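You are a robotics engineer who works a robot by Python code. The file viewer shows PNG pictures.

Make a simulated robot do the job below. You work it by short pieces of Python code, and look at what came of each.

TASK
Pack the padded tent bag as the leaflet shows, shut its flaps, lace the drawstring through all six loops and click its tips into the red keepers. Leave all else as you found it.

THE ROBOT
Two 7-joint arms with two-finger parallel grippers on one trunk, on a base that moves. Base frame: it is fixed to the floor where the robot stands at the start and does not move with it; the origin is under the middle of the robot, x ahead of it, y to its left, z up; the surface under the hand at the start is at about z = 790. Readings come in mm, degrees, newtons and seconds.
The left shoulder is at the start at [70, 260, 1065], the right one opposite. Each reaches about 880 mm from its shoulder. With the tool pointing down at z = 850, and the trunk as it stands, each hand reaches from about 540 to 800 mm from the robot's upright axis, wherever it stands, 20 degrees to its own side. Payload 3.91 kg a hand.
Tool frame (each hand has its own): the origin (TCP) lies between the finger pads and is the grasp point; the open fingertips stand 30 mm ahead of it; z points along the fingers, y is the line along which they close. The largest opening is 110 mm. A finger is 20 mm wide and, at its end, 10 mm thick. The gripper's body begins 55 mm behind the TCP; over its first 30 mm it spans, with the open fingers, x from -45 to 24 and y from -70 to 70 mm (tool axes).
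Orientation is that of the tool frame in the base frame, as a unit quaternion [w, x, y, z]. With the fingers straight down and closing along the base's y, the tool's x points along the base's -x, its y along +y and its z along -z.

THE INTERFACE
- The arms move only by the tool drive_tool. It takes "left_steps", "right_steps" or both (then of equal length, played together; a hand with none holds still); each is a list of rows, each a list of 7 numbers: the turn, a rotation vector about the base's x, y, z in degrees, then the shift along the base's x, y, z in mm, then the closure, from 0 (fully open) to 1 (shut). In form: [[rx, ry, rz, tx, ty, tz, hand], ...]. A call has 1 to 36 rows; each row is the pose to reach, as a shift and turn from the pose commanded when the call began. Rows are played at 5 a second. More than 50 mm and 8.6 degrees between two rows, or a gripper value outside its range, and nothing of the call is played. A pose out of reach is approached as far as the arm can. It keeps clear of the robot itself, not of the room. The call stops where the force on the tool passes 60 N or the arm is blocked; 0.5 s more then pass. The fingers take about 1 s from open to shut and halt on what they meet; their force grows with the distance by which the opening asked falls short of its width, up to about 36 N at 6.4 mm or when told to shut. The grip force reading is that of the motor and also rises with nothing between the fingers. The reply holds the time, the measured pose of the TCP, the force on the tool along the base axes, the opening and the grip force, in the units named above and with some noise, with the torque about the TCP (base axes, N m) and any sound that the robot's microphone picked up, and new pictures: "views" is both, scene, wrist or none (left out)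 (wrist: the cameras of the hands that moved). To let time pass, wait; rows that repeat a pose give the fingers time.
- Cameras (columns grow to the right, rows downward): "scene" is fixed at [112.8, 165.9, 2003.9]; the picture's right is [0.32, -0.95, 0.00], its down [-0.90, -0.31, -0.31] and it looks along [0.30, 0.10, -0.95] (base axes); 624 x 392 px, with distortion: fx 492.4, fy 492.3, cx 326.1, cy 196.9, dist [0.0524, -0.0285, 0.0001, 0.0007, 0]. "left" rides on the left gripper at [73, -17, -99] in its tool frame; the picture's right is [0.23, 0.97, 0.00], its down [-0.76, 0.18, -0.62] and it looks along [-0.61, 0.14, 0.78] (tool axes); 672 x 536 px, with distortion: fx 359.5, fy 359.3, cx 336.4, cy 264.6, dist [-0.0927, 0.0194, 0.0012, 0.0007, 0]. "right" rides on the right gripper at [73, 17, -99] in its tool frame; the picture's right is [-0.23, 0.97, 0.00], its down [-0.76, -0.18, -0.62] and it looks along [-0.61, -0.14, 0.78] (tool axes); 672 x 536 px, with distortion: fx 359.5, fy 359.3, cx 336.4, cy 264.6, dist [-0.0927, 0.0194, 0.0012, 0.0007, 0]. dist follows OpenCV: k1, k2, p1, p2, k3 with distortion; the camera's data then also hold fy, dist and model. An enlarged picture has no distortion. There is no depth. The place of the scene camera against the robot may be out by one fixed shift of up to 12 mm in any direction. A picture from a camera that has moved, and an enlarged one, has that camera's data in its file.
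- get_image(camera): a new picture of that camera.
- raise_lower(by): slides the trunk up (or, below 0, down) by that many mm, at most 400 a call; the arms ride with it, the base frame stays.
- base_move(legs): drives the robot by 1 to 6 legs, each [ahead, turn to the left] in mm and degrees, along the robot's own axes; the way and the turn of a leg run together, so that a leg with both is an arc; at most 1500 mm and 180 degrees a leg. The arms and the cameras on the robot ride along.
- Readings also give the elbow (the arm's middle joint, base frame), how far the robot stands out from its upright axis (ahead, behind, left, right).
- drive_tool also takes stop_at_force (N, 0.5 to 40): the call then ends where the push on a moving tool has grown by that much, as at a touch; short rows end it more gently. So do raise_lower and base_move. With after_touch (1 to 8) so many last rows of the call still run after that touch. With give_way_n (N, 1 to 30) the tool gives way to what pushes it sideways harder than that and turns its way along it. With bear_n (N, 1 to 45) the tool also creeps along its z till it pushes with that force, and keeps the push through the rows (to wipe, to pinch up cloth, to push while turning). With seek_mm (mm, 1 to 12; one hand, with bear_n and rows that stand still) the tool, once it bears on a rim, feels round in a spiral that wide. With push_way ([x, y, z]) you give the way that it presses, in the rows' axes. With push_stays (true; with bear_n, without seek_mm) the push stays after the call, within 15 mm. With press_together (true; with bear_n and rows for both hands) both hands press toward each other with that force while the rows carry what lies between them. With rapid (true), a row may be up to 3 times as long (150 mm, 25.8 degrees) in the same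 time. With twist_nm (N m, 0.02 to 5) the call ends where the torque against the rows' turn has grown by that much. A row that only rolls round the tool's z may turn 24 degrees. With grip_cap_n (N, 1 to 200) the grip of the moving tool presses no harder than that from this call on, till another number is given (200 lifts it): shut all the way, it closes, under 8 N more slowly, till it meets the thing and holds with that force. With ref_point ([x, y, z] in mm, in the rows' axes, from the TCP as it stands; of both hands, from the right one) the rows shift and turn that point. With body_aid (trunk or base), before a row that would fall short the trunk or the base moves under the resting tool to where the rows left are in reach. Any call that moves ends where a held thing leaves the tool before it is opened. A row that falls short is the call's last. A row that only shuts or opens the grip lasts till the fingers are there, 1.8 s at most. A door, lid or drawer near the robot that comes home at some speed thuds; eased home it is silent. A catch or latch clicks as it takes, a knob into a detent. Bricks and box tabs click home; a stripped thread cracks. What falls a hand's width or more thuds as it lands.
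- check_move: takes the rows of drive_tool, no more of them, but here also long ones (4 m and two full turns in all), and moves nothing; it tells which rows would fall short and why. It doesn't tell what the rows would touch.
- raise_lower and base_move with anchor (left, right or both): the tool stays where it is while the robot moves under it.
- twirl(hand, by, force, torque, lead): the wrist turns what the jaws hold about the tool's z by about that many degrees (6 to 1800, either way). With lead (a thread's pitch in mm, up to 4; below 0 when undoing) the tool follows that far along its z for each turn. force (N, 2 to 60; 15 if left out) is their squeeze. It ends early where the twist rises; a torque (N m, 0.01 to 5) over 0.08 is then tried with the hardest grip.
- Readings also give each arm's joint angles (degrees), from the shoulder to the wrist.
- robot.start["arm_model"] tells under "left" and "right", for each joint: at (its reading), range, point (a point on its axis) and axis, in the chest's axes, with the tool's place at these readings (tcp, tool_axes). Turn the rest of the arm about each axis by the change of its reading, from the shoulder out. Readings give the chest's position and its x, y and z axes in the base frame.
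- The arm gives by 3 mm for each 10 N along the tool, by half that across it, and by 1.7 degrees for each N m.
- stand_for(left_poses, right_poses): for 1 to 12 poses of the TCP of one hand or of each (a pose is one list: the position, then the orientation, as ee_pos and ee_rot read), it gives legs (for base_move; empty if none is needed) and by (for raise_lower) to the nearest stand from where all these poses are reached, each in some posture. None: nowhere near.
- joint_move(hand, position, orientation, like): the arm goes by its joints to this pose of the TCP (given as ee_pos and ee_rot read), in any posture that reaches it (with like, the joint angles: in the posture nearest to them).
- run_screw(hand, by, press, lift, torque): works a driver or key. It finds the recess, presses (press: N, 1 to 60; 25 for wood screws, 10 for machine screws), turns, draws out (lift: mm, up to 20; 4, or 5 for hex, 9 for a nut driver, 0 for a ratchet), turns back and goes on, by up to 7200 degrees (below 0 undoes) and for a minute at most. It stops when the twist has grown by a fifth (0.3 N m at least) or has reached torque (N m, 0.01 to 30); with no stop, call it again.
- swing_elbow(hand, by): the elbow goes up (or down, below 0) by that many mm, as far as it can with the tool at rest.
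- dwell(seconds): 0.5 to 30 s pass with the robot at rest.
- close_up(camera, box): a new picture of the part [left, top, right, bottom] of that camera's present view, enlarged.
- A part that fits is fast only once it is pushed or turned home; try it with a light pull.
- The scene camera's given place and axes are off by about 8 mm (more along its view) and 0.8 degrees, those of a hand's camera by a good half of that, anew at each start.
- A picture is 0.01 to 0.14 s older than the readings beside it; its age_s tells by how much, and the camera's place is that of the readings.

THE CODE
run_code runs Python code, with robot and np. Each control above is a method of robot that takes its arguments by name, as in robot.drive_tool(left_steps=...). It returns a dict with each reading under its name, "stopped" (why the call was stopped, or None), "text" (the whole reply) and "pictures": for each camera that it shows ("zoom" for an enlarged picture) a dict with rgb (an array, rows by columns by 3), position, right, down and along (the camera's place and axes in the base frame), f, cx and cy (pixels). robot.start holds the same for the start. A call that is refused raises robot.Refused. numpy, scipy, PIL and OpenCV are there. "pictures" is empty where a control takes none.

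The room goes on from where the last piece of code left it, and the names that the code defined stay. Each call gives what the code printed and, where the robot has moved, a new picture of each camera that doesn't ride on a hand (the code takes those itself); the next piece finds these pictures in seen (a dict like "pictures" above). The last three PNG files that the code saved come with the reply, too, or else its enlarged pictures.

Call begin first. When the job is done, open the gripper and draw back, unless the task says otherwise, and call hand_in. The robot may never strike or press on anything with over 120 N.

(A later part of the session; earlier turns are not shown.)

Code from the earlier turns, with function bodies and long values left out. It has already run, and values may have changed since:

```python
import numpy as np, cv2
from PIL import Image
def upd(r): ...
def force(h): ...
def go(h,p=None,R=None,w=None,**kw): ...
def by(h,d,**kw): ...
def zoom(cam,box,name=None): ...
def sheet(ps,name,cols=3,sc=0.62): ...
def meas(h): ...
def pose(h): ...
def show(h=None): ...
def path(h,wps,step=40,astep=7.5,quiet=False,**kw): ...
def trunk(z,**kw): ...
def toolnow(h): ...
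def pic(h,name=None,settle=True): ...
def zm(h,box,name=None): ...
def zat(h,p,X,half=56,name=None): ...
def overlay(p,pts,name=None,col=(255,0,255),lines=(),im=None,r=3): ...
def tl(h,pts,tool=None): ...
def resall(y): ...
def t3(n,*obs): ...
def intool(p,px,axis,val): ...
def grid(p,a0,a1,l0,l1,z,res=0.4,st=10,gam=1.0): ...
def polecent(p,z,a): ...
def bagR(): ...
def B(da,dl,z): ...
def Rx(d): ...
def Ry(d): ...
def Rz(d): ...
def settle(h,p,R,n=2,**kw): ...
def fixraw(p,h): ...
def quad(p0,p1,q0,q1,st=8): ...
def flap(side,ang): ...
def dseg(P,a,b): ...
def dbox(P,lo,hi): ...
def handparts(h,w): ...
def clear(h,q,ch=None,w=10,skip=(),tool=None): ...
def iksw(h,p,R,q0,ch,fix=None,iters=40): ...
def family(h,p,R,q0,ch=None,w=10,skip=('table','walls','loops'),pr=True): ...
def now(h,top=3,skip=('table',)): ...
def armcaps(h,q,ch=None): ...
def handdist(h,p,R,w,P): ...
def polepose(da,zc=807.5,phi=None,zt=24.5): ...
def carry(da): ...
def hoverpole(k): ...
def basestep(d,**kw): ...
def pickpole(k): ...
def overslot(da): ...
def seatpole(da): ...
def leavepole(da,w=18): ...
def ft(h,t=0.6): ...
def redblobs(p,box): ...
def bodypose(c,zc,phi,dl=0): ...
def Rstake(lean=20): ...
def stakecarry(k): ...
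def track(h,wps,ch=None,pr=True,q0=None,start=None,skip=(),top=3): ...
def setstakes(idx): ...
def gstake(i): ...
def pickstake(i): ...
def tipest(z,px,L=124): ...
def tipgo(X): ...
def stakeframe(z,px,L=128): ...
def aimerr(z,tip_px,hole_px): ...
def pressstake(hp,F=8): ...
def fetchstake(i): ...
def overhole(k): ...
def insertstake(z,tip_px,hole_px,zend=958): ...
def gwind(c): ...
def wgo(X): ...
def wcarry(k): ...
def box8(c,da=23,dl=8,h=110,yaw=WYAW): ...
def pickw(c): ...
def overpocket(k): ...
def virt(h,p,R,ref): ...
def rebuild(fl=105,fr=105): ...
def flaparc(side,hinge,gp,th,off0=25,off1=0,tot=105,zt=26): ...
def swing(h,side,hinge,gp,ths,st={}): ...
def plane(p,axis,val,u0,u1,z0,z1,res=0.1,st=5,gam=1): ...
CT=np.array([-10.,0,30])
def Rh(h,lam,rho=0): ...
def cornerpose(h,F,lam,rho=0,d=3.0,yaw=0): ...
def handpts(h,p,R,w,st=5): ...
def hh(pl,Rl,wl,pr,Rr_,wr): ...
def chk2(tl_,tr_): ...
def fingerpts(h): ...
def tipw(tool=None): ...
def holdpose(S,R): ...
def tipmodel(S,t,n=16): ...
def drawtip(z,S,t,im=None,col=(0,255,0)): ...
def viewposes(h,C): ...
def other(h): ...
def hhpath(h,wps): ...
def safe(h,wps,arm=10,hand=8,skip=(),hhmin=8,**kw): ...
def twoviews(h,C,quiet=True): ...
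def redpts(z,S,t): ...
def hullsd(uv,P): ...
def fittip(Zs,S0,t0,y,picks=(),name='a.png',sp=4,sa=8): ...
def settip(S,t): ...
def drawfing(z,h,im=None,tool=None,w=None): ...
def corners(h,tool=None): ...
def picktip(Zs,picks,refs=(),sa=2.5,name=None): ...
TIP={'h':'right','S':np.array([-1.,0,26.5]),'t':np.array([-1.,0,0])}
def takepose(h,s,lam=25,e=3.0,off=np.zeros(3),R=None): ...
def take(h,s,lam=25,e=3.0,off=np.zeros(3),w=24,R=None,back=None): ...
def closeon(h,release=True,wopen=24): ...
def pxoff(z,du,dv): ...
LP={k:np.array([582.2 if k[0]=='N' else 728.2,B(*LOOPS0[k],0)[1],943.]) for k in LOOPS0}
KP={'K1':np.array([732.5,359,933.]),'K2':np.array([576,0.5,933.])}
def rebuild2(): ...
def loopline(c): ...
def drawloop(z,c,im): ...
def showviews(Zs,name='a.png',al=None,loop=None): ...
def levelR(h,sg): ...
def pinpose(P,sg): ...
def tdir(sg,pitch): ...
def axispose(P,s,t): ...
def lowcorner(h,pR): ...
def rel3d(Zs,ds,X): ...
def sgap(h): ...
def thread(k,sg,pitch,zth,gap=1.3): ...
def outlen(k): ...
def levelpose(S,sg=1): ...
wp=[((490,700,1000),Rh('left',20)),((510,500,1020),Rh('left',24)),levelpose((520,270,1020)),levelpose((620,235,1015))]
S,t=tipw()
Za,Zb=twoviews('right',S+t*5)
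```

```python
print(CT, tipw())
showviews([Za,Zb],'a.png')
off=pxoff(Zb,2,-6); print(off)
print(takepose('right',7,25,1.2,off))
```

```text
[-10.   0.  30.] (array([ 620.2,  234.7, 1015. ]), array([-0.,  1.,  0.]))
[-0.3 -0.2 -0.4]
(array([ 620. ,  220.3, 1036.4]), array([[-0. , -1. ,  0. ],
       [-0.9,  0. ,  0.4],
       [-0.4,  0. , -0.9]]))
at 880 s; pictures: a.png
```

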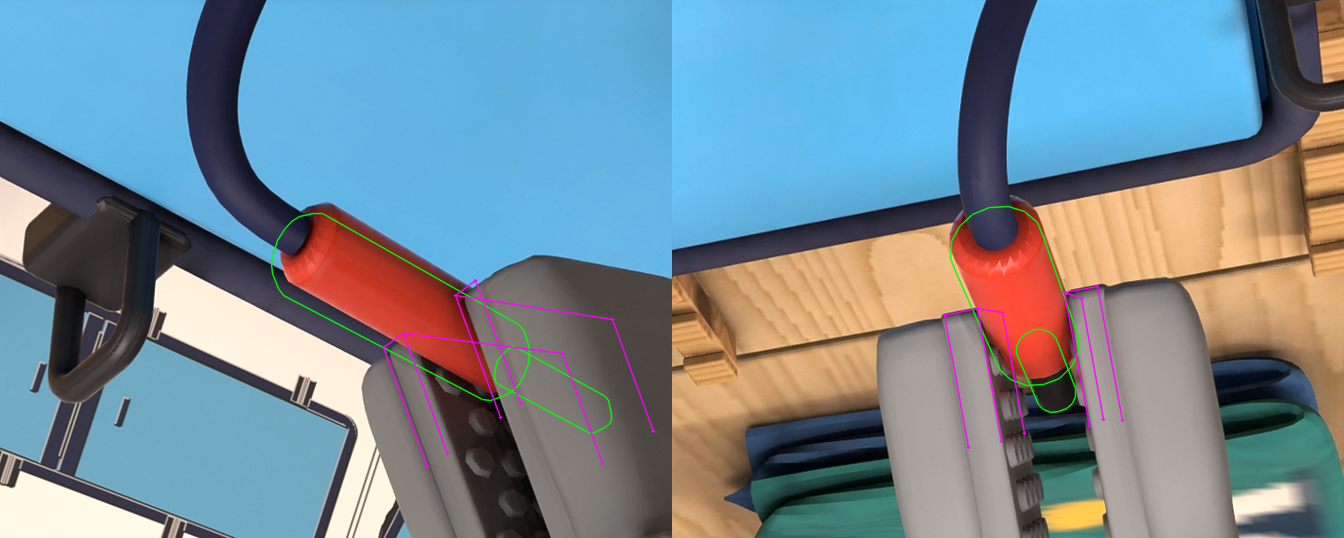

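```python
S,t=tipw()
o2=rel3d([Za,Zb],[(3,-11),(2,-6)],S+t*5)
off=pxoff(Zb,2,-6)
take('right',7,e=1.2,off=off); TIP['off']=off
closeon('right'); by('left',(0,30,15)); show()
print(sgap('right'))
```

```text
rel [-0.3  0.  -0.7] resid px [-0.4  2.6  0.9 -2.4]
hand-hand (18.4, 'tip+')
track right err 0.0 margin 27 [87, 15, -98, 100, -57, -2, 83] arm [(215, 'loops', 'fore2')] hand [(62, 'loops', 'tip+'), (66, 'tabs', 'tip-'), (72, 'loops', 'tip-')]
right w 6.1 gf 35.9 F [ 2.   0.5 -0.3]
other F [-1.   0.1  1.4] w 6.4
left w 24.5 gf 0.1 F [ 0.5  0.5 -0.7]
holder w 6.1 TIP [-3.5  0.  25.4] [-0.91, 0.0, 0.42]
left p [ 620.   300.4 1053.6] z [0.0, -0.4, -0.91] x [-0.0, 0.91, -0.4] F [ 0.   0.5 -0.1] w 24.5 gf 0.1 q [87, 30, -97, 109, -60, 0, 77]
left p [ 620.   300.4 1053.6] z [0.0, -0.4, -0.91] x [-0.0, 0.91, -0.4] F [ 0.   0.5 -0.1] w 24.5 gf 0.1 q [87, 30, -97, 109, -60, 0, 77]
right p [ 619.3  220.1 1035.4] z [-0.01, 0.42, -0.91] x [-0.0, -0.91, -0.42] F [-0.6  0.7  0.9] w 6.1 gf 35.6 q [88, 13, -103, 99, -53, -1, 84]
7.780637042160021
at 887 s; pictures: scene
```

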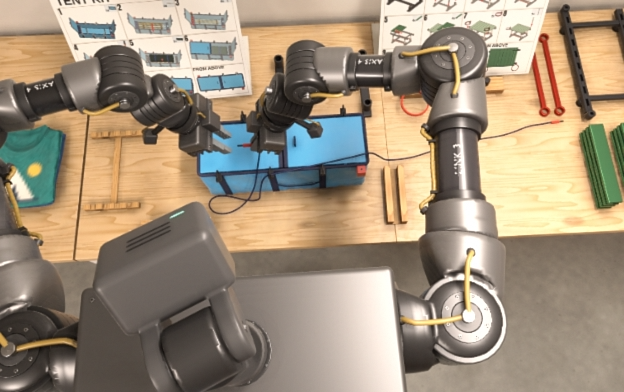

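```python
S,t=tipw(); Za,Zb=twoviews('left',S+t*18); showviews([Za,Zb],'a.png')
td=tdir(1,0); P=LP['F1']+[0,0,2.8]
track('right',[axispose(P+[0,0,45],48,td),axispose(P+[0,0,10],48,td),axispose(P,41,td),axispose(P,11,td)])
print(lowcorner('right',axispose(P,11,td)))
va,vb=viewposes('left',LP['F1']+[0,-8,3]); track('left',[va,vb])
```

```text
hand-hand (21.5, 'tip+')
track left err 0.0 margin 10 [91, 27, -98, 134, -57, -23, 122] arm [(231, 'loops', 'fore2')] hand [(90, 'loops', 'tip-'), (91, 'loops', 'tip+'), (97, 'top', 'tip+')]
track left err 0.0 margin 15 [85, 34, -97, 108, -58, 0, 73] arm [(219, 'loops', 'fore2')] hand [(59, 'loops', 'tip-'), (78, 'top', 'tip+'), (78, 'top', 'tip-')]
track right err 0.0 margin 24 [77, 1, -95, 57, -58, 7, 55] arm [(135, 'loops', 'fore2')] hand [(2, 'top', 'tip+'), (3, 'loops', 'tip+'), (3, 'loops', 'tip-')]
935.9892327758448
track left err 0.0 margin 26 [79, 24, -96, 74, -58, 9, 50] arm [(165, 'top', 'fore2')] hand [(9, 'top', 'tip-'), (21, 'walls', 'tip-'), (24, 'loops', 'tip+')]
at 891 s; pictures: scene, a.png
```

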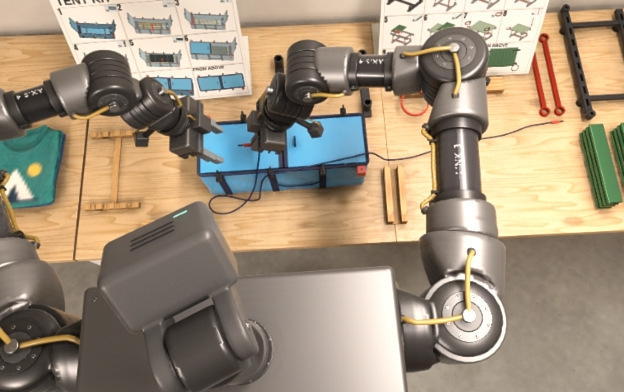

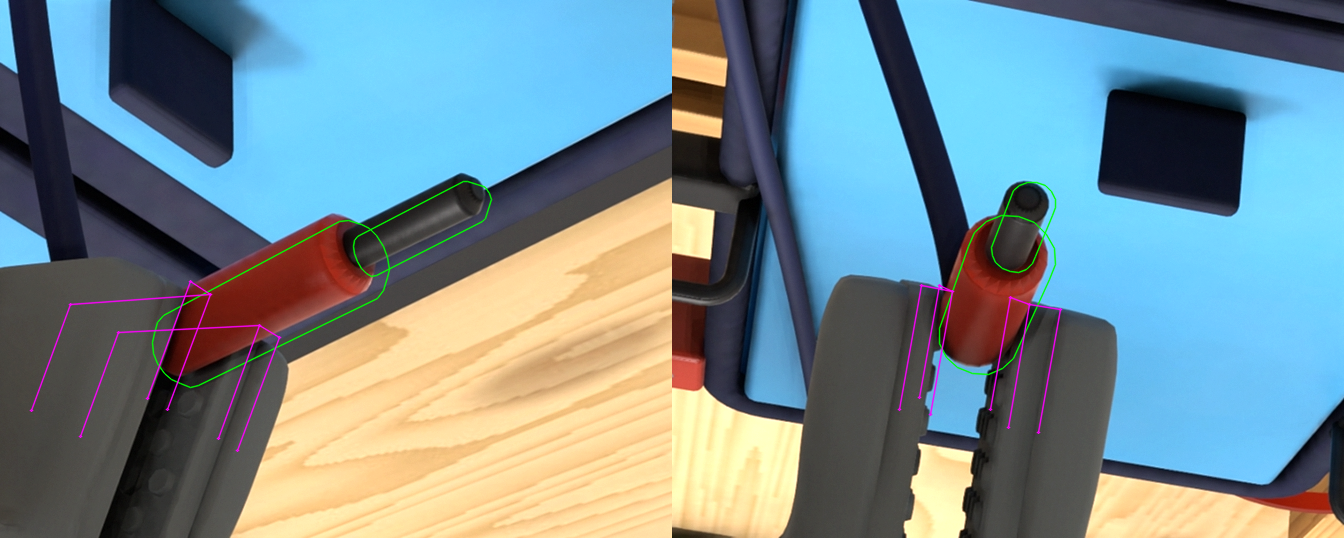

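```python
pl,Rl=pose('left')
safe('left',[(np.array([660,400,1090.]),Rl,30)],quiet=True)
td=tdir(1,0); P=LP['F1']+[0,0,2.8]
safe('right',[levelpose([640,262,1000]),levelpose([728,262,990]),axispose(P+[0,0,40],42,td),axispose(P+[0,0,10],42,td),axispose(P,41,td)],hand=1,step=15)
Za,Zb=twoviews('left',LP['F1']+[0,-8,3]); showviews([Za,Zb],'a.png',loop='F1')
p=pic('left','b.png'); p=pic('right','c.png')
```

```text
track left err 0.0 margin 23 [93, 42, -99, 103, -61, 13, 64] arm [(233, 'loops', 'fore2')] hand [(66, 'loops', 'tip-'), (82, 'loops', 'tip+'), (87, 'top', 'tip+')]
track right err 0.0 margin 25 [78, 6, -96, 62, -58, 7, 55] arm [(135, 'loops', 'fore2')] hand [(2, 'top', 'tip+'), (5, 'top', 'tip-'), (5, 'walls', 'tip+')]
right p [727.5 213.9 969.6] z [0.01, 0.42, -0.91] x [-0.0, -0.91, -0.42] F [0.4 0.4 4.1] w 6.1 gf 36.5 q [83, 6, -109, 66, -47, 13, 64]
track left err 0.0 margin 24 [77, 29, -90, 107, -55, -16, 92] arm [(188, 'loops', 'fore2')] hand [(64, 'tabs', 'tip-'), (67, 'tabs', 'tip+'), (67, 'top', 'tip+')]
track left err 0.0 margin 26 [79, 24, -96, 73, -58, 10, 50] arm [(165, 'top', 'fore2')] hand [(9, 'top', 'tip-'), (21, 'walls', 'tip-'), (24, 'loops', 'tip+')]
at 900 s; pictures: scene, a.png, b.png, c.png
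```

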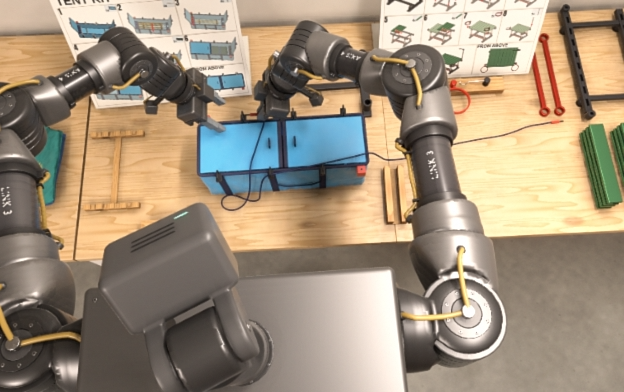

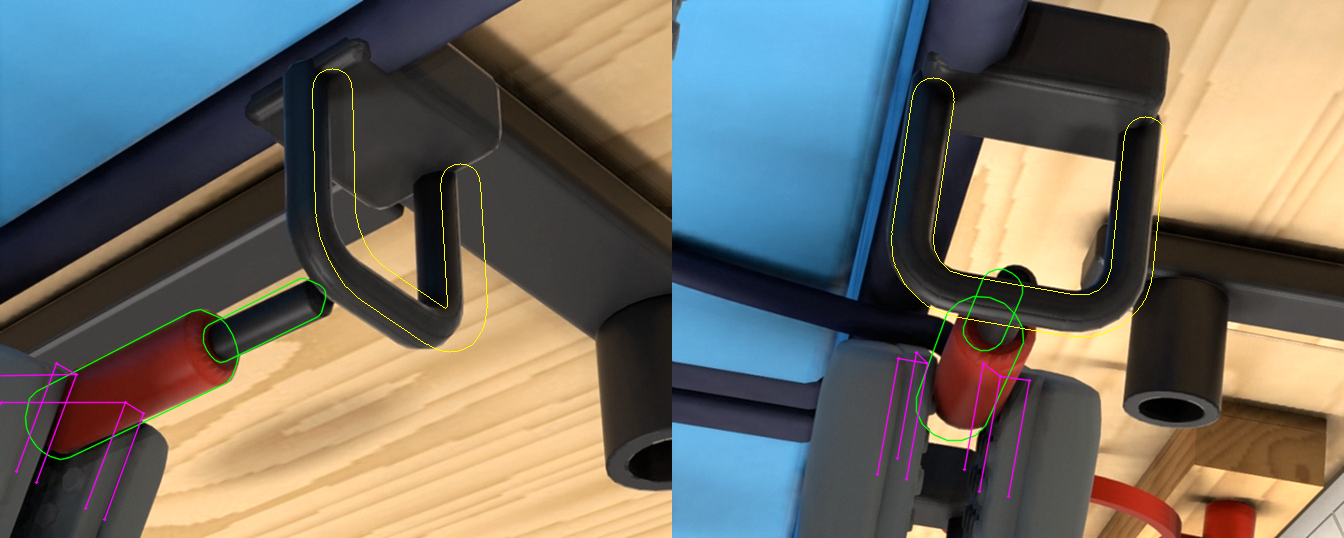

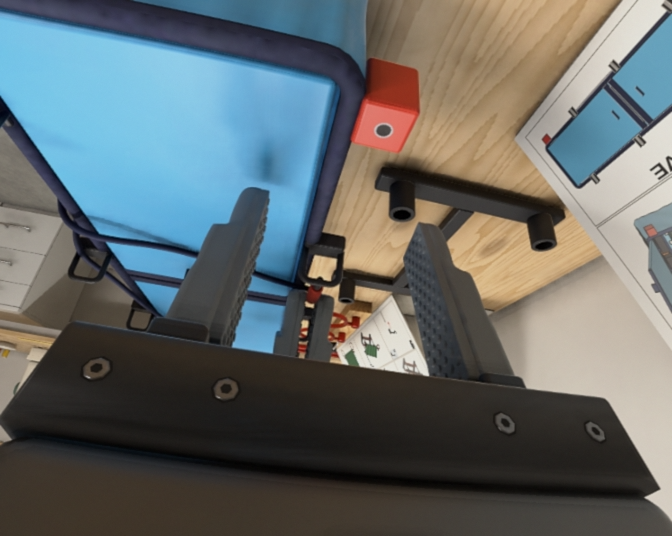

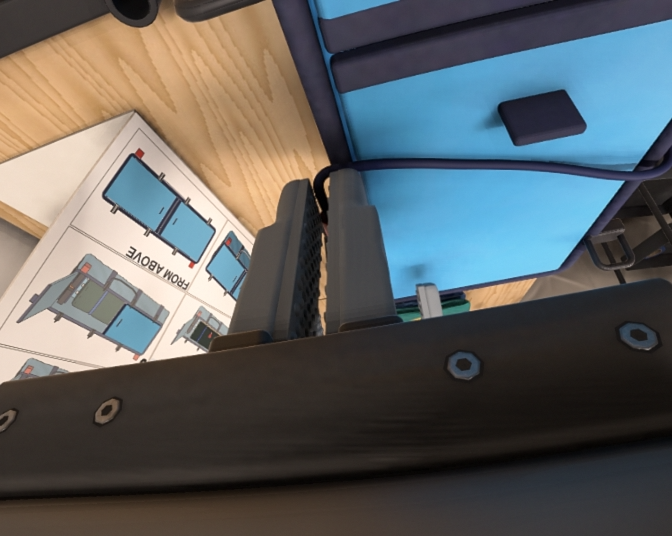

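```python
r=upd(robot.dwell(seconds=0.6)); print(force('right'), meas('right')[0], pose('right')[0])
d=rel3d([Za,Zb],[(-29,-7),(-11,-2)],LP['F1']); print(LP['F1']+d)
p=pic('right'); z=zat('right',p,tipw()[0],half=70); Image.fromarray(cv2.convertScaleAbs(z['rgb'],alpha=1.3)).save('a.png')
```

```text
[-1.2 -0.7  4. ] [727.5 213.5 969.3] [728.2 214.4 967.4]
rel [-0.9 -2.3 -1.4] resid px [ 0.3  2.6 -0.9 -2.4]
[727.3 267.  941.6]
at 901 s; pictures: scene, a.png
```

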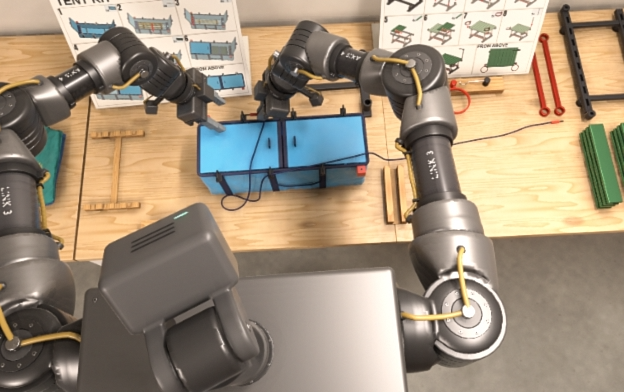

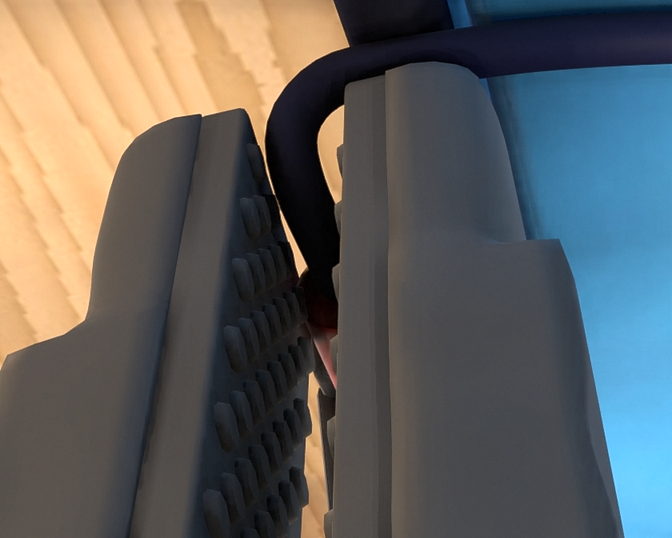

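```python
LP['F1']=LP['F1']+d*np.array([1,1,0.7])
P=LP['F1']+[0,0,2.7]
go('right',*axispose(P+[0,0,2],43,tdir(1,10)),step=4); r=upd(robot.dwell(seconds=0.5)); print(force('right'))
s=thread('F1',1,10,2.7)
p=pic('left'); Zb=zat('left',p,LP['F1'],half=56)
p=pic('right'); z=zat('right',p,tipw()[0],half=90)
S,t=tipw(); im=drawloop(Zb,LP['F1'],drawfing(Zb,'right',drawtip(Zb,S,t,cv2.convertScaleAbs(Zb['rgb'],alpha=1.5))))
sheet([im,cv2.convertScaleAbs(z['rgb'],alpha=1.3)],'a.png',cols=2,sc=1)
```

```text
right p [727.2 214.2 978.8] z [0.0, 0.25, -0.97] x [-0.0, -0.97, -0.25] F [-0.5 -0.4 -0.5] w 6.1 gf 36.4 q [87, -1, -112, 62, -55, 13, 67]
[-0.4  0.3 -0.4]
station in the loop 10.9, low corner 938.8
right p [727.7 246.5 969.7] z [0.0, 0.26, -0.97] x [-0.0, -0.97, -0.26] F [-0.4  0.4  0.4] w 6.1 gf 35.9 q [85, -6, -112, 55, -55, 15, 66]
at 907 s; pictures: scene, a.png
```

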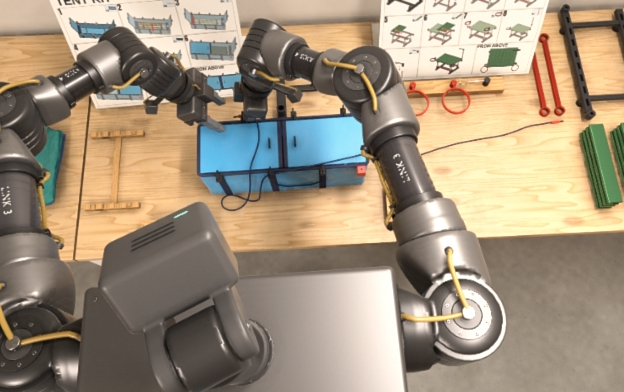

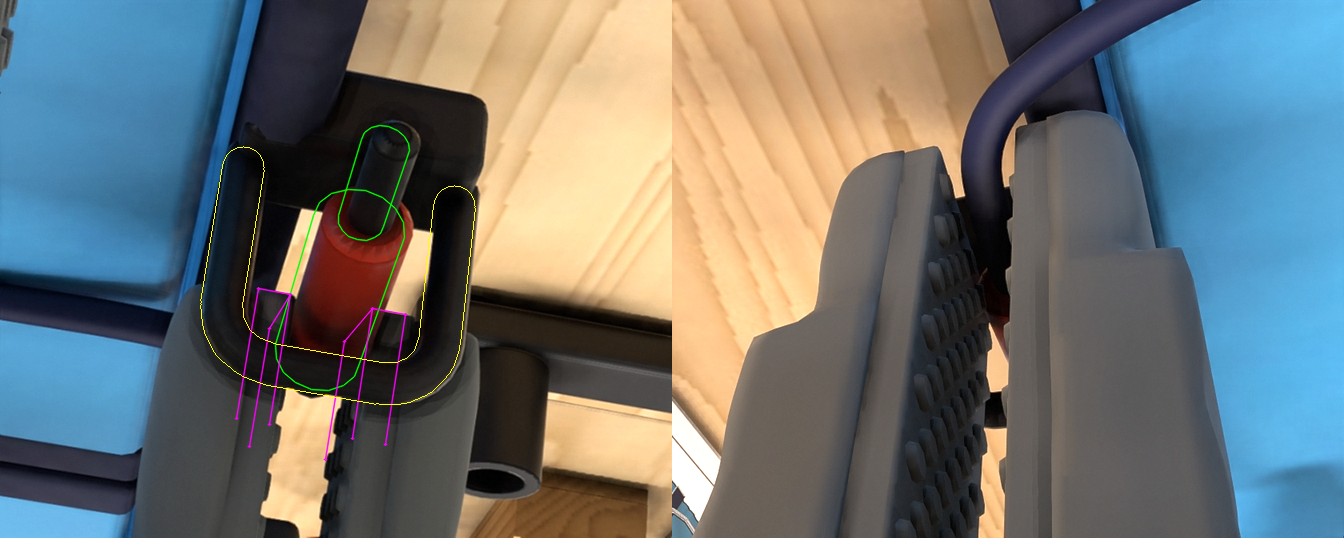

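```python
P=LP['F1']+[0,0,2.9]
r=go('right',*axispose(P,10.9,tdir(1,1.5)),astep=2,step=3,stop_at_force=2.5); print(lowcorner('right',pose('right')))
p=pic('left'); Zb=zat('left',p,LP['F1'],half=56); showviews([Zb],'a.png',loop='F1')
pt,Rt=takepose('left',14.25,26,1.0); print(pt,lowcorner('left',(pt,Rt)),hhpath('left',[(pt+[0,14,10],Rt,18),(pt,Rt,18)]))
```

```text
right p [727.4 242.2 968.7] z [-0.0, 0.39, -0.92] x [-0.01, -0.92, -0.39] F [-0.9  0.3  0.7] w 6.1 gf 36.1 q [83, 0, -109, 60, -50, 14, 65]
936.1330870822565
[727.4 291.9 966.9] 935.598594728392 (6.1, 'tip-')
at 909 s; pictures: scene, a.png
```

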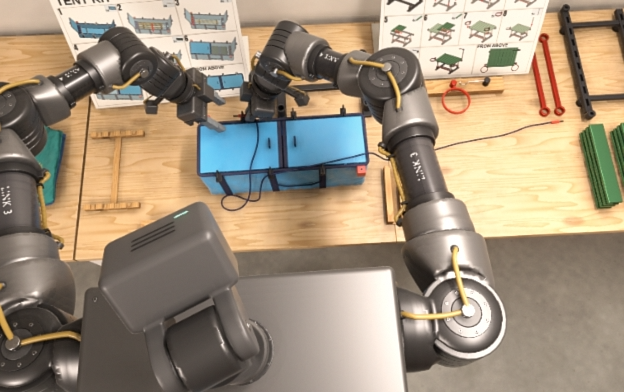

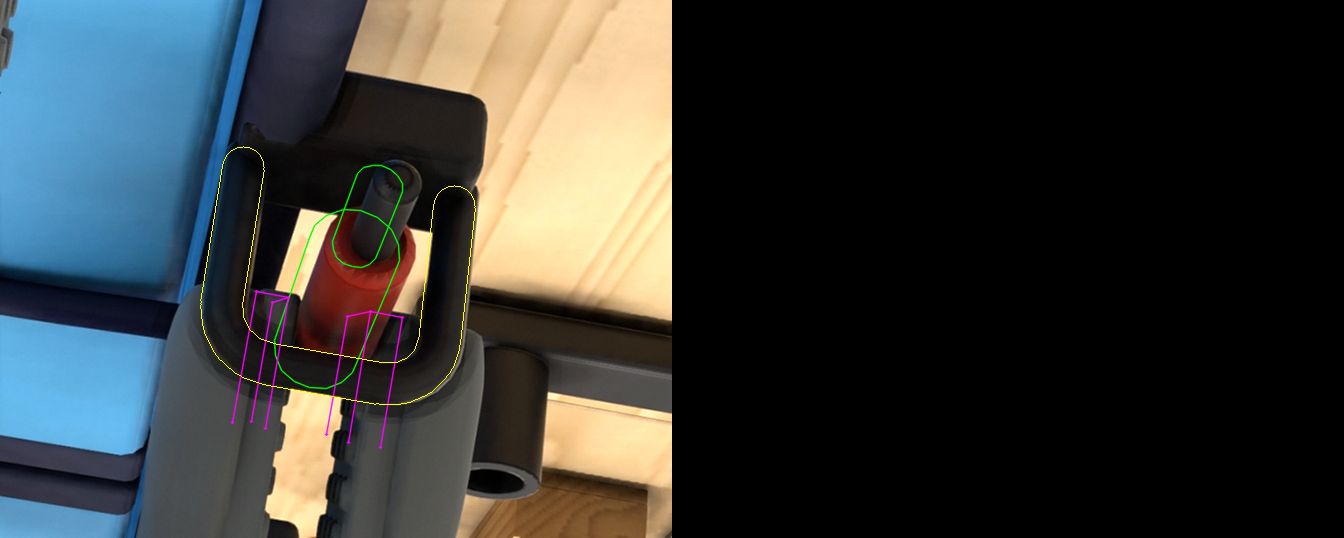

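```python
off=pxoff(Zb,14,0); print(off)
pt,Rt=takepose('left',14.25,26,1.0,off)
safe('left',[(pt+[0,14,10],Rt,18),(pt+[0,5,1],Rt,18)],hhmin=4,hand=0,quiet=True,step=8,stop_at_force=3)
print(force('left'),force('right'))
r=go('left',pt+[0,-3,0],Rt,step=1,stop_at_force=2.5); print(meas('left')[0]-pt, force('right'))
p=pic('left'); Zc=zat('left',p,LP['F1'],half=80); showviews([Zc],'a.png',loop='F1')
```

```text
[ 1.2  0.3 -0.1]
hand-hand (11.4, 'tip-')
track left err 0.0 margin 27 [78, 21, -96, 72, -57, 9, 51] arm [(155, 'top', 'fore2')] hand [(3, 'top', 'tip-'), (6, 'loops', 'tip+'), (6, 'loops', 'tip-')]
[-0.4  0.4  0.2] [-1.1 -0.3 -0.4]
   >> stopped in row 8 (left hand): the force on the tool changed by as much as was asked; the commanded pose now lies on the row's line, as far along as the tool got
STOPPED stopped in row 8 (left hand): the force on the tool changed by as much as was asked; the commanded pose now lies on the row's line, as far along as the tool got
left p [728.3 293.8 967.7] z [-0.0, -0.44, -0.9] x [0.0, 0.9, -0.44] F [ 0.4  0.3 -0.5] w 18.2 gf 0.0 q [81, 20, -103, 73, -51, 12, 54]
[-0.2  1.7  0.9] [ 0.5 -0.  -0.2]
at 914 s; pictures: scene, a.png
```

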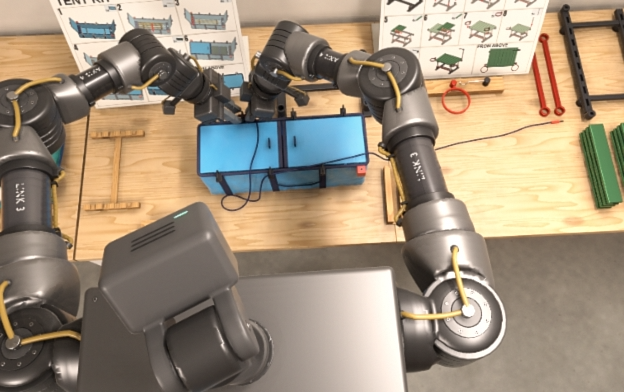

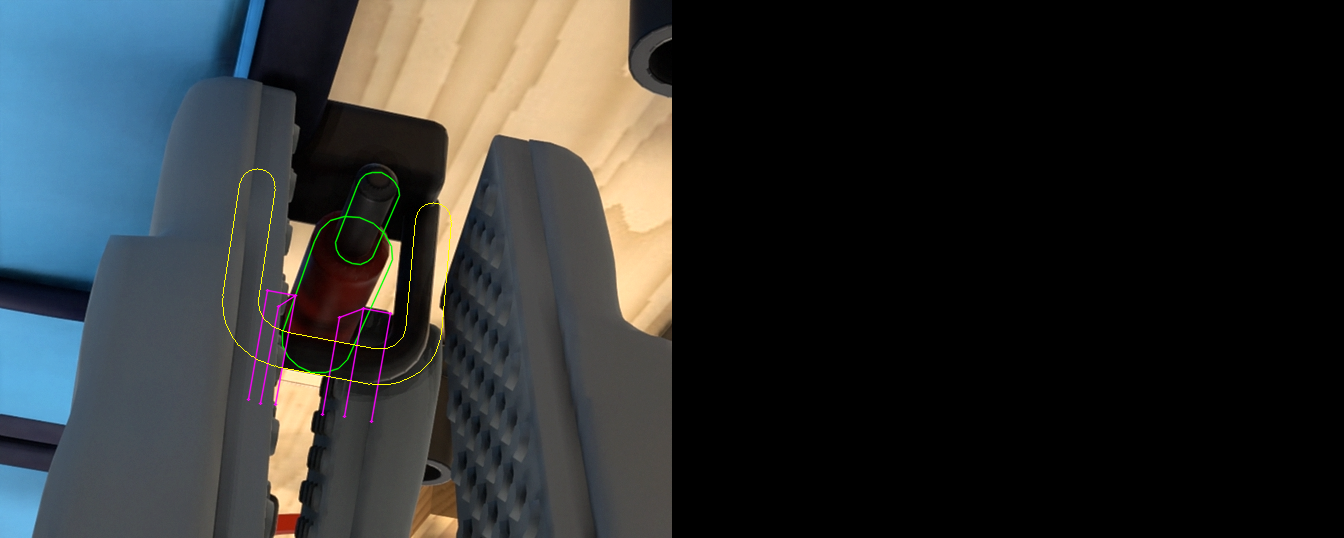

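```python
def fm(h,t=0.5):
    r=upd(robot.dwell(seconds=t)); return force(h)
print(pose('left')[0]-pt)
for i in range(4):
    r=go('left',pt+[0,1.0-i*1.0,0.3],Rt,quiet=True,stop_at_force=3); F=fm('left'); print(i,meas('left')[0]-pt,F,force('right'))
    if np.linalg.norm(F)>1.8 or r['stopped']: break
```

```text
[-0.2  1.7  0.9]
0 [-0.2  1.7  0.5] [-0.7  2.  -1.1] [ 0.7  0.4 -0.1]
at 915 s; pictures: scene
```

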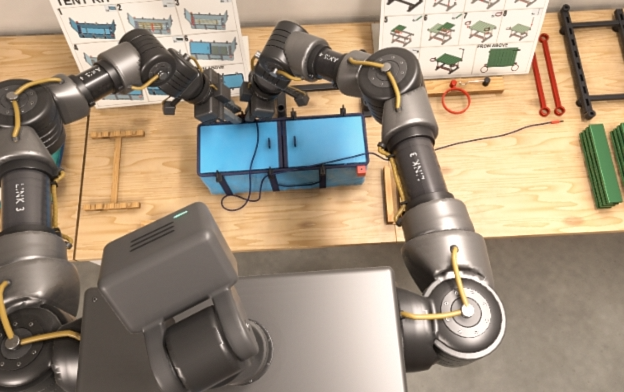

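```python
go('left',pt+[0,3.0,0.3],Rt,quiet=True)
p0,R0=pose('right'); F0=fm('right'); print(F0,force('left'))
for i in range(1,5):
    r=go('right',p0+[0,i*1.0,0],R0,quiet=True,stop_at_force=3); F=fm('right'); print(i,meas('right')[0]-p0,F,force('left'))
    if np.linalg.norm(F-F0)>1.5 or r['stopped']: break
p=pic('left'); Zc=zat('left',p,LP['F1'],half=80); 
p=pic('right'); z=zat('right',p,LP['F1'],half=80)
sheet([cv2.convertScaleAbs(Zc['rgb'],alpha=1.8),cv2.convertScaleAbs(z['rgb'],alpha=1.5)],'a.png',cols=2,sc=1)
```

```text
[-0.3 -0.3  0.8] [-0.  -0.3  0.5]
1 [ 0.4  1.5 -0.5] [-0.4 -0.4 -0.3] [0.5 0.4 0.2]
2 [1.2 3.  0. ] [-0.1 -0.3  0.9] [0.7 0.1 0. ]
3 [1.1 3.  0. ] [-0.8 -0.1  0. ] [ 1.3  0.1 -0.1]
4 [-0.5  3.6  0. ] [ 0.6 -0.5 -0.2] [-0.   0.4 -0.6]
at 921 s; pictures: scene, a.png
```

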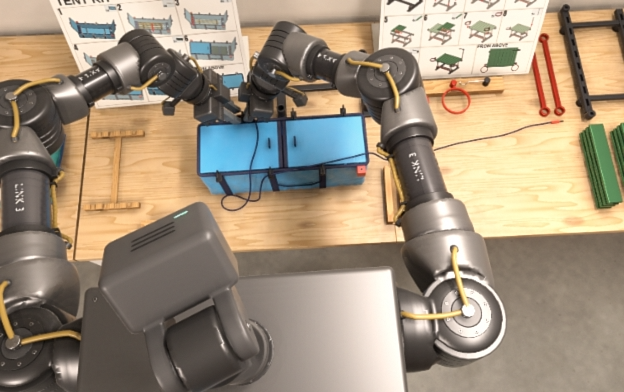

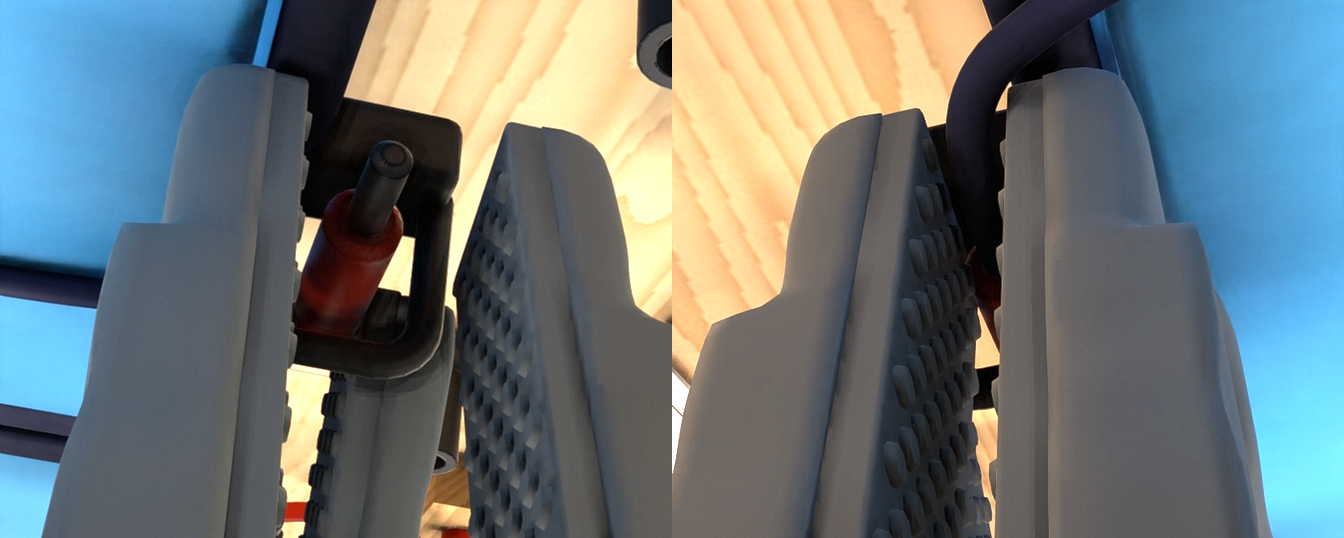

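```python
r=go('right',p0+[0,4.6,0],R0,quiet=True,stop_at_force=3); print(fm('right'),meas('right')[0]-p0)
S,t=tipw(); pl,Rl=pose('left'); c=pl+Rl@CT; print('corner station',(c-S)@t,'corner-axis',c-(S+t*((c-S)@t)))
p=pic('left'); Zc=zat('left',p,LP['F1'],half=80)
im=drawfing(Zc,'left',drawtip(Zc,S,t,cv2.convertScaleAbs(Zc['rgb'],alpha=1.8))); Image.fromarray(im).save('a.png')
```

```text
[ 0.2 -1.5  0.8] [-0.2  4.   0. ]
corner station 12.11215652178353 corner-axis [ 1.3 -0.  -1.1]
at 923 s; pictures: scene, a.png
```

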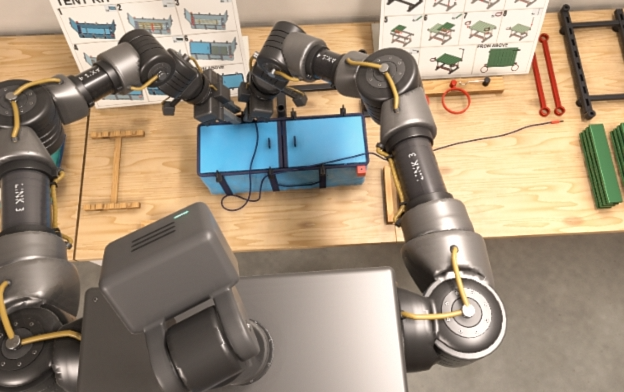

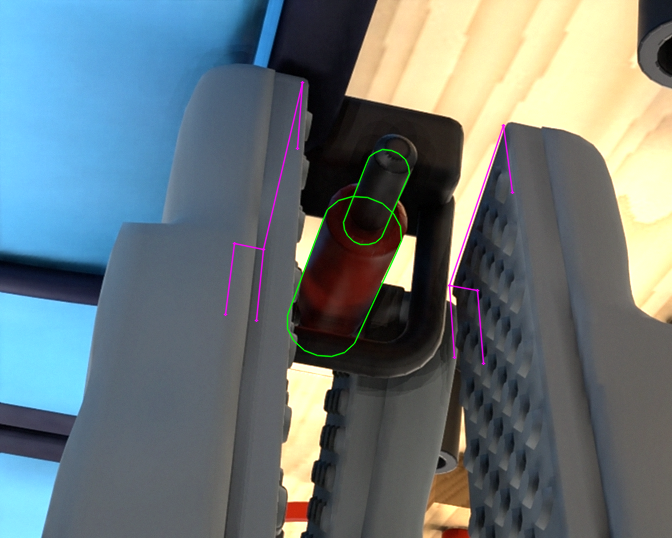

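```python
go('right',p0+[0,4.0,0],R0,quiet=True)
by('left',(-1.0,0.3,-0.6),quiet=True); print(fm('left'))
TIP['off']=pxoff(Zc,4,-12); print(TIP['off'])
closeon('left',wopen=20)
path('right',[(pose('right')[0]+[0,-6,6],None,None),(pose('right')[0]+[0,-26,46],None,None)],step=10,quiet=True)
by('left',(0,30,4),step=5,stop_at_force=3)
LP['F1'][1]=270.0
p=pic('right','a.png')
```

```text
[-0.4 -0.7 -0.1]
[ 0.2  0.6 -1.2]
left w 6.5 gf 36.2 F [-2.8  0.6 -0.4]
other F [ 0.8 -0.2  0. ] w 6.1
right w 19.8 gf 0.0 F [ 0.4 -1.5  0.3]
holder w 6.5 TIP [-21.2   0.   34.5] [0.91, 0.0, -0.41]
left p [728.  323.5 971.6] z [0.0, -0.44, -0.9] x [-0.0, 0.9, -0.44] F [-0.4  0.3  0. ] w 6.5 gf 36.5 q [81, 24, -102, 75, -52, 12, 53]
at 931 s; pictures: scene, a.png
```

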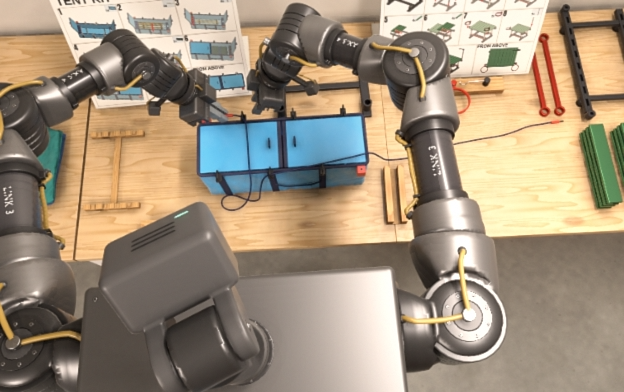

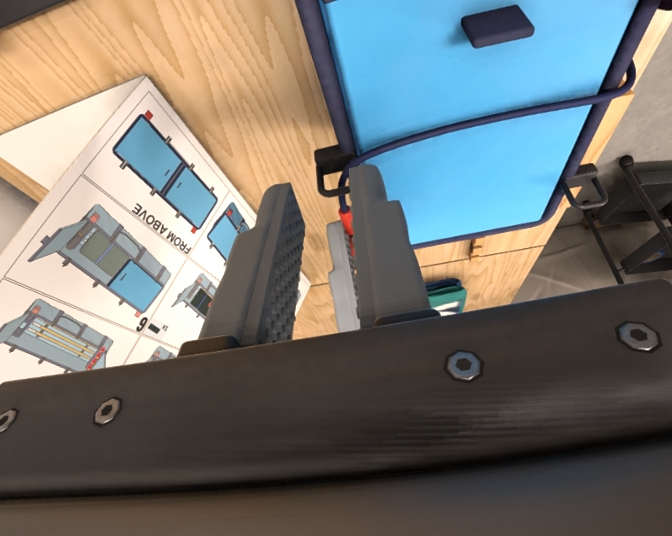

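```python
pr,Rr=pose('right')
safe('right',[(np.array([690,120,1090.]),Rr,30)],quiet=True)
Rl=pose('left')[1]
def lp(S,R=None): return holdpose(S,Rl if R is None else R)
track('left',[lp([720,400,985]),lp([690,500,1010]),lp([640,600,1020],Rh('left',20)),lp([590,700,1020],Rh('left',15))])
r=safe('left',[lp([720,400,985])],step=8,stop_at_force=3); print(outlen('F1'))
z1=zoom('scene',[180,100,330,225],'a.png')
r=safe('left',[lp([700,470,1000])],step=8,stop_at_force=3); print(outlen('F1'))
z2=zoom('scene',[180,100,330,225],'b.png')
```

```text
track right err 0.0 margin 24 [94, 23, -100, 92, -60, 11, 72] arm [(197, 'loops', 'fore2')] hand [(54, 'tabs', 'tip+'), (61, 'top', 'tip+'), (62, 'top', 'tip-')]
track left err 0.0 margin 10 [96, 71, -107, 88, -74, 17, 18] arm [(171, 'top', 'fore2')] hand [(13, 'top', 'tip+'), (13, 'top', 'tip-'), (16, 'keepers', 'tip+')]
track left err 0.0 margin 24 [83, 38, -97, 80, -60, 15, 45] arm [(171, 'top', 'fore2')] hand [(13, 'top', 'tip+'), (13, 'top', 'tip-'), (16, 'keepers', 'tip+')]
left p [ 720.8  434.5 1006.9] z [0.0, -0.44, -0.9] x [-0.0, 0.9, -0.44] F [-0.5 -1.   0.5] w 6.5 gf 35.5 q [85, 37, -104, 80, -55, 18, 46]
137.2284002389953
track left err 0.0 margin 23 [85, 46, -99, 83, -61, 19, 39] arm [(247, 'leaflet', 'fore2')] hand [(79, 'top', 'tip+'), (79, 'top', 'tip-'), (87, 'walls', 'tip+')]
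left p [ 699.1  502.6 1020.4] z [0.0, -0.44, -0.9] x [-0.0, 0.9, -0.44] F [-0.5  0.3 -0.3] w 6.5 gf 36.3 q [87, 46, -104, 83, -57, 20, 41]
209.51113078815524
at 941 s; pictures: scene, a.png, b.png
```

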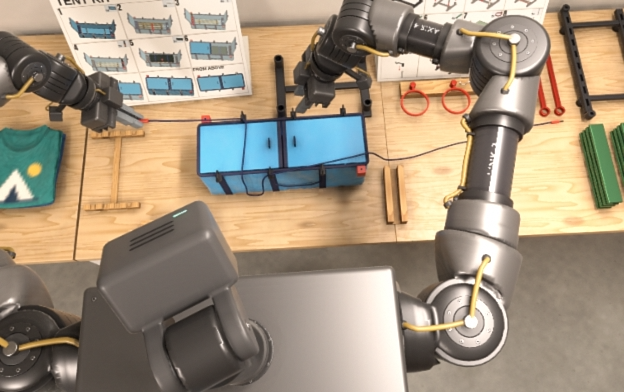

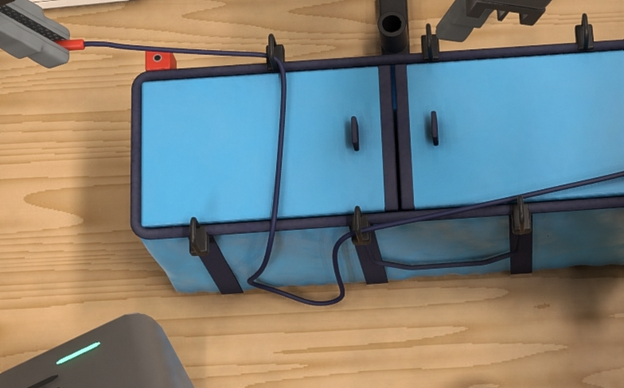

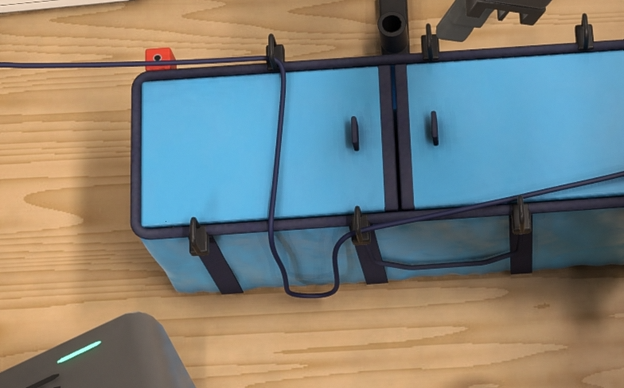

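```python
r=safe('left',[lp([660,580,1015],Rh('left',20)),lp([625,678,1015],Rh('left',18))],step=10,stop_at_force=3); print(outlen('F1'))
z2=zoom('scene',[180,100,330,225],'b.png')
```

```text
track left err 0.0 margin 13 [93, 65, -108, 80, -71, 21, 17] arm [(272, 'leaflet', 'fore2')] hand [(142, 'top', 'tip+'), (142, 'top', 'tip-'), (150, 'walls', 'tip+')]
left p [ 624.4  708.8 1040.8] z [-0.01, -0.31, -0.95] x [0.0, 0.95, -0.31] F [-0.9 -0.1  0.3] w 6.7 gf 36.4 q [97, 64, -113, 81, -69, 23, 18]
426.97839589770507
at 950 s; pictures: scene, b.png
```

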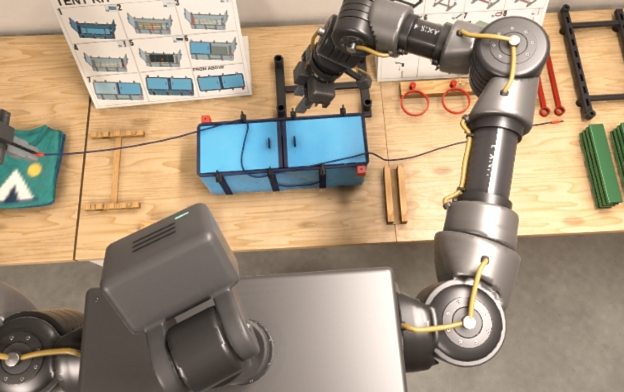

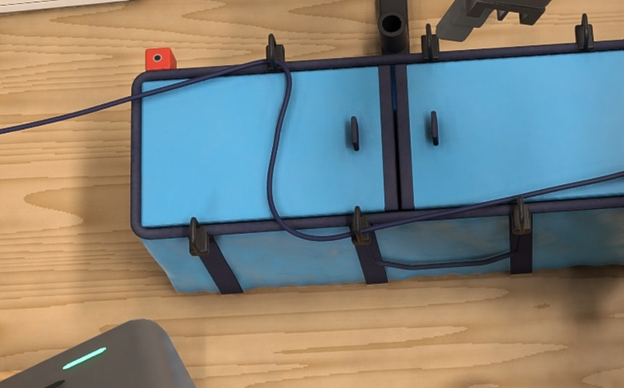

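```python
r=safe('left',[lp([605,725,1010],Rh('left',16))],step=6,stop_at_force=3); print(outlen('F1'))
z2=zoom('scene',[180,100,330,225],'b.png')
```

```text
track left err 0.0 margin 11 [95, 68, -109, 76, -73, 21, 10] arm [(354, 'leaflet', 'fore2')] hand [(217, 'table', 'tip+'), (217, 'table', 'tip-'), (240, 'table', 'fin+')]
left p [ 604.8  755.1 1037.7] z [-0.0, -0.28, -0.96] x [0.0, 0.96, -0.28] F [ 0.4 -0.5 -0.2] w 6.7 gf 36.2 q [98, 68, -114, 78, -71, 22, 11]
476.14895554030653
at 953 s; pictures: scene, b.png
```

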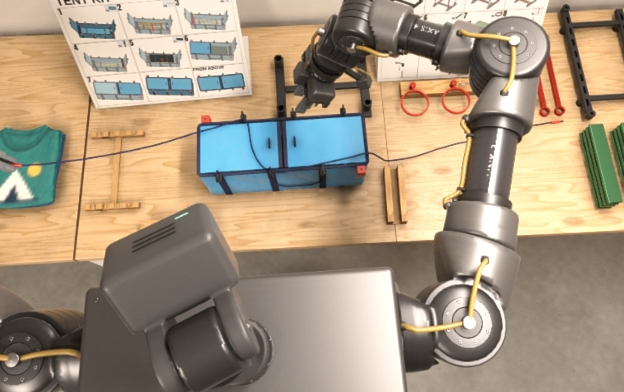

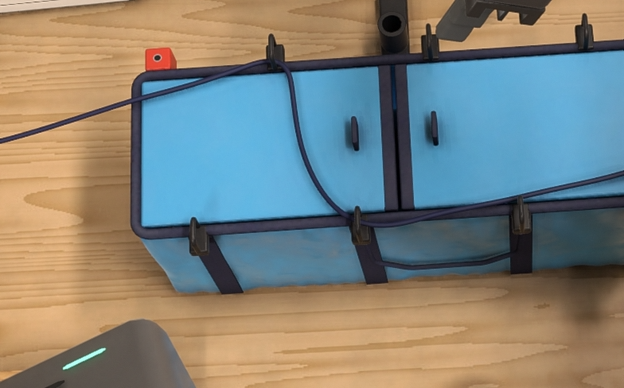

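```python
r=safe('left',[lp([610,600,1060],Rh('left',20)),lp([615,450,1070],Rh('left',24)),levelpose([625,320,1015])],step=15,stop_at_force=4)
z2=zoom('scene',[150,100,300,225],'b.png')
S,t=tipw(); Za,Zb=twoviews('right',S+t*8); showviews([Za,Zb],'a.png')
```

```text
track left err 0.0 margin 11 [86, 38, -97, 108, -59, 2, 69] arm [(226, 'loops', 'fore2')] hand [(58, 'loops', 'tip-'), (62, 'loops', 'tip+'), (73, 'top', 'tip+')]
left p [ 626.   354.2 1036.6] z [-0.0, -0.41, -0.91] x [0.0, 0.91, -0.41] F [-0.8  0.1 -0.1] w 6.7 gf 36.6 q [87, 38, -100, 108, -57, 3, 69]
hand-hand (15.8, 'tip-')
track right err 0.0 margin 21 [91, -2, -95, 111, -61, -22, 130] arm [(259, 'loops', 'fore2')] hand [(107, 'loops', 'tip-'), (109, 'tabs', 'tip+'), (110, 'loops', 'tip+')]
hand-hand (20.6, 'fin-')
track right err 0.0 margin 24 [86, 8, -97, 93, -58, -2, 84] arm [(213, 'loops', 'fore2')] hand [(76, 'loops', 'tip-'), (78, 'loops', 'tip+'), (78, 'top', 'tip+')]
at 975 s; pictures: scene, b.png, a.png
```

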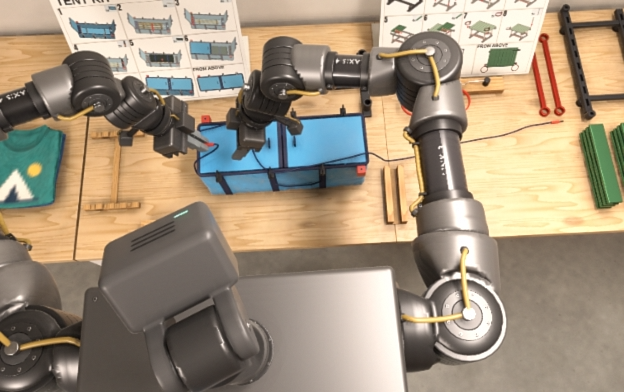

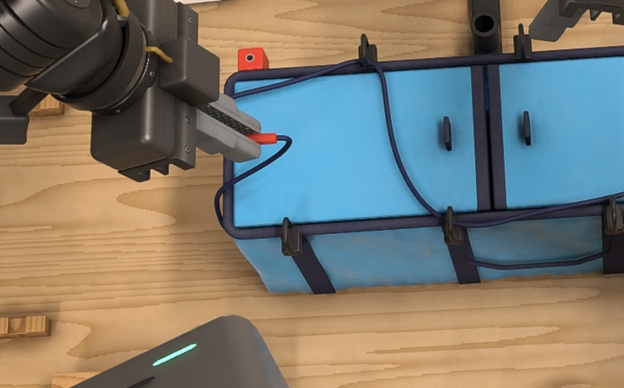

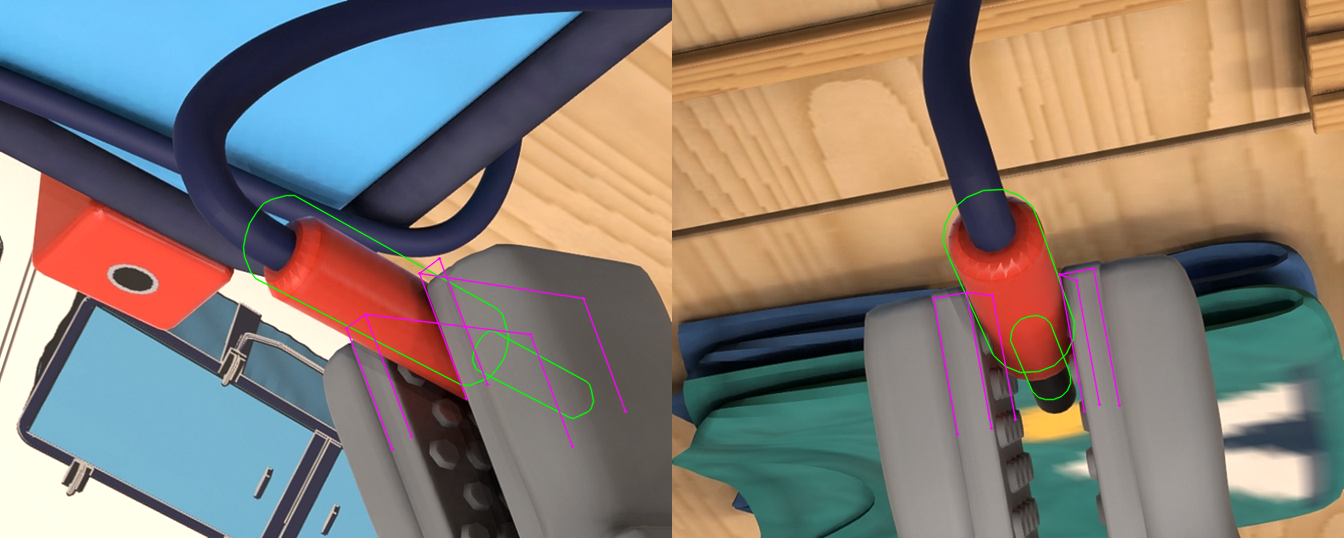

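```python
S,t=tipw()
o2=rel3d([Za,Zb],[(7,12),(3,8)],S+t*2)
pl,Rl_=pose('left'); dS=t*(o2@t); TIP['S']=TIP['S']+Rl_.T@dS; off=o2-dS; print(off,sgap('left'))
take('right',7,e=1.2,off=off); TIP['off']=off
closeon('right'); by('left',(0,30,15),quiet=True)
print(sgap('right'))
S,t=tipw(); Za,Zb=twoviews('left',S+t*18); showviews([Za,Zb],'a.png')
```

```text
rel [0.  0.7 0.6] resid px [ 0.4 -2.3 -0.8  2.1]
[0.  0.  0.6] 11.300462028653918
hand-hand (16.6, 'tip-')
track right err 0.0 margin 25 [87, 2, -97, 88, -58, -1, 85] arm [(215, 'loops', 'fore2')] hand [(71, 'loops', 'tip+'), (81, 'top', 'tip+'), (81, 'top', 'tip-')]
right w 6.6 gf 36.2 F [-2.2 -0.5  0.1]
other F [2.6 1.2 0.4] w 6.7
left w 23.6 gf 0.0 F [0.6 0.2 0.1]
holder w 6.6 TIP [-3.3  0.  25.6] [-0.91, 0.0, 0.42]
7.910534902671652
hand-hand (21.2, 'tip+')
track left err 0.0 margin 7 [89, 44, -94, 137, -57, -17, 110] arm [(254, 'loops', 'fore2')] hand [(83, 'loops', 'tip-'), (86, 'loops', 'tip+'), (97, 'top', 'tip+')]
track left err 0.0 margin 12 [85, 45, -96, 108, -60, 6, 63] arm [(251, 'top', 'fore2')] hand [(82, 'loops', 'tip-'), (82, 'top', 'tip+'), (82, 'top', 'tip-')]
at 988 s; pictures: scene, a.png
```

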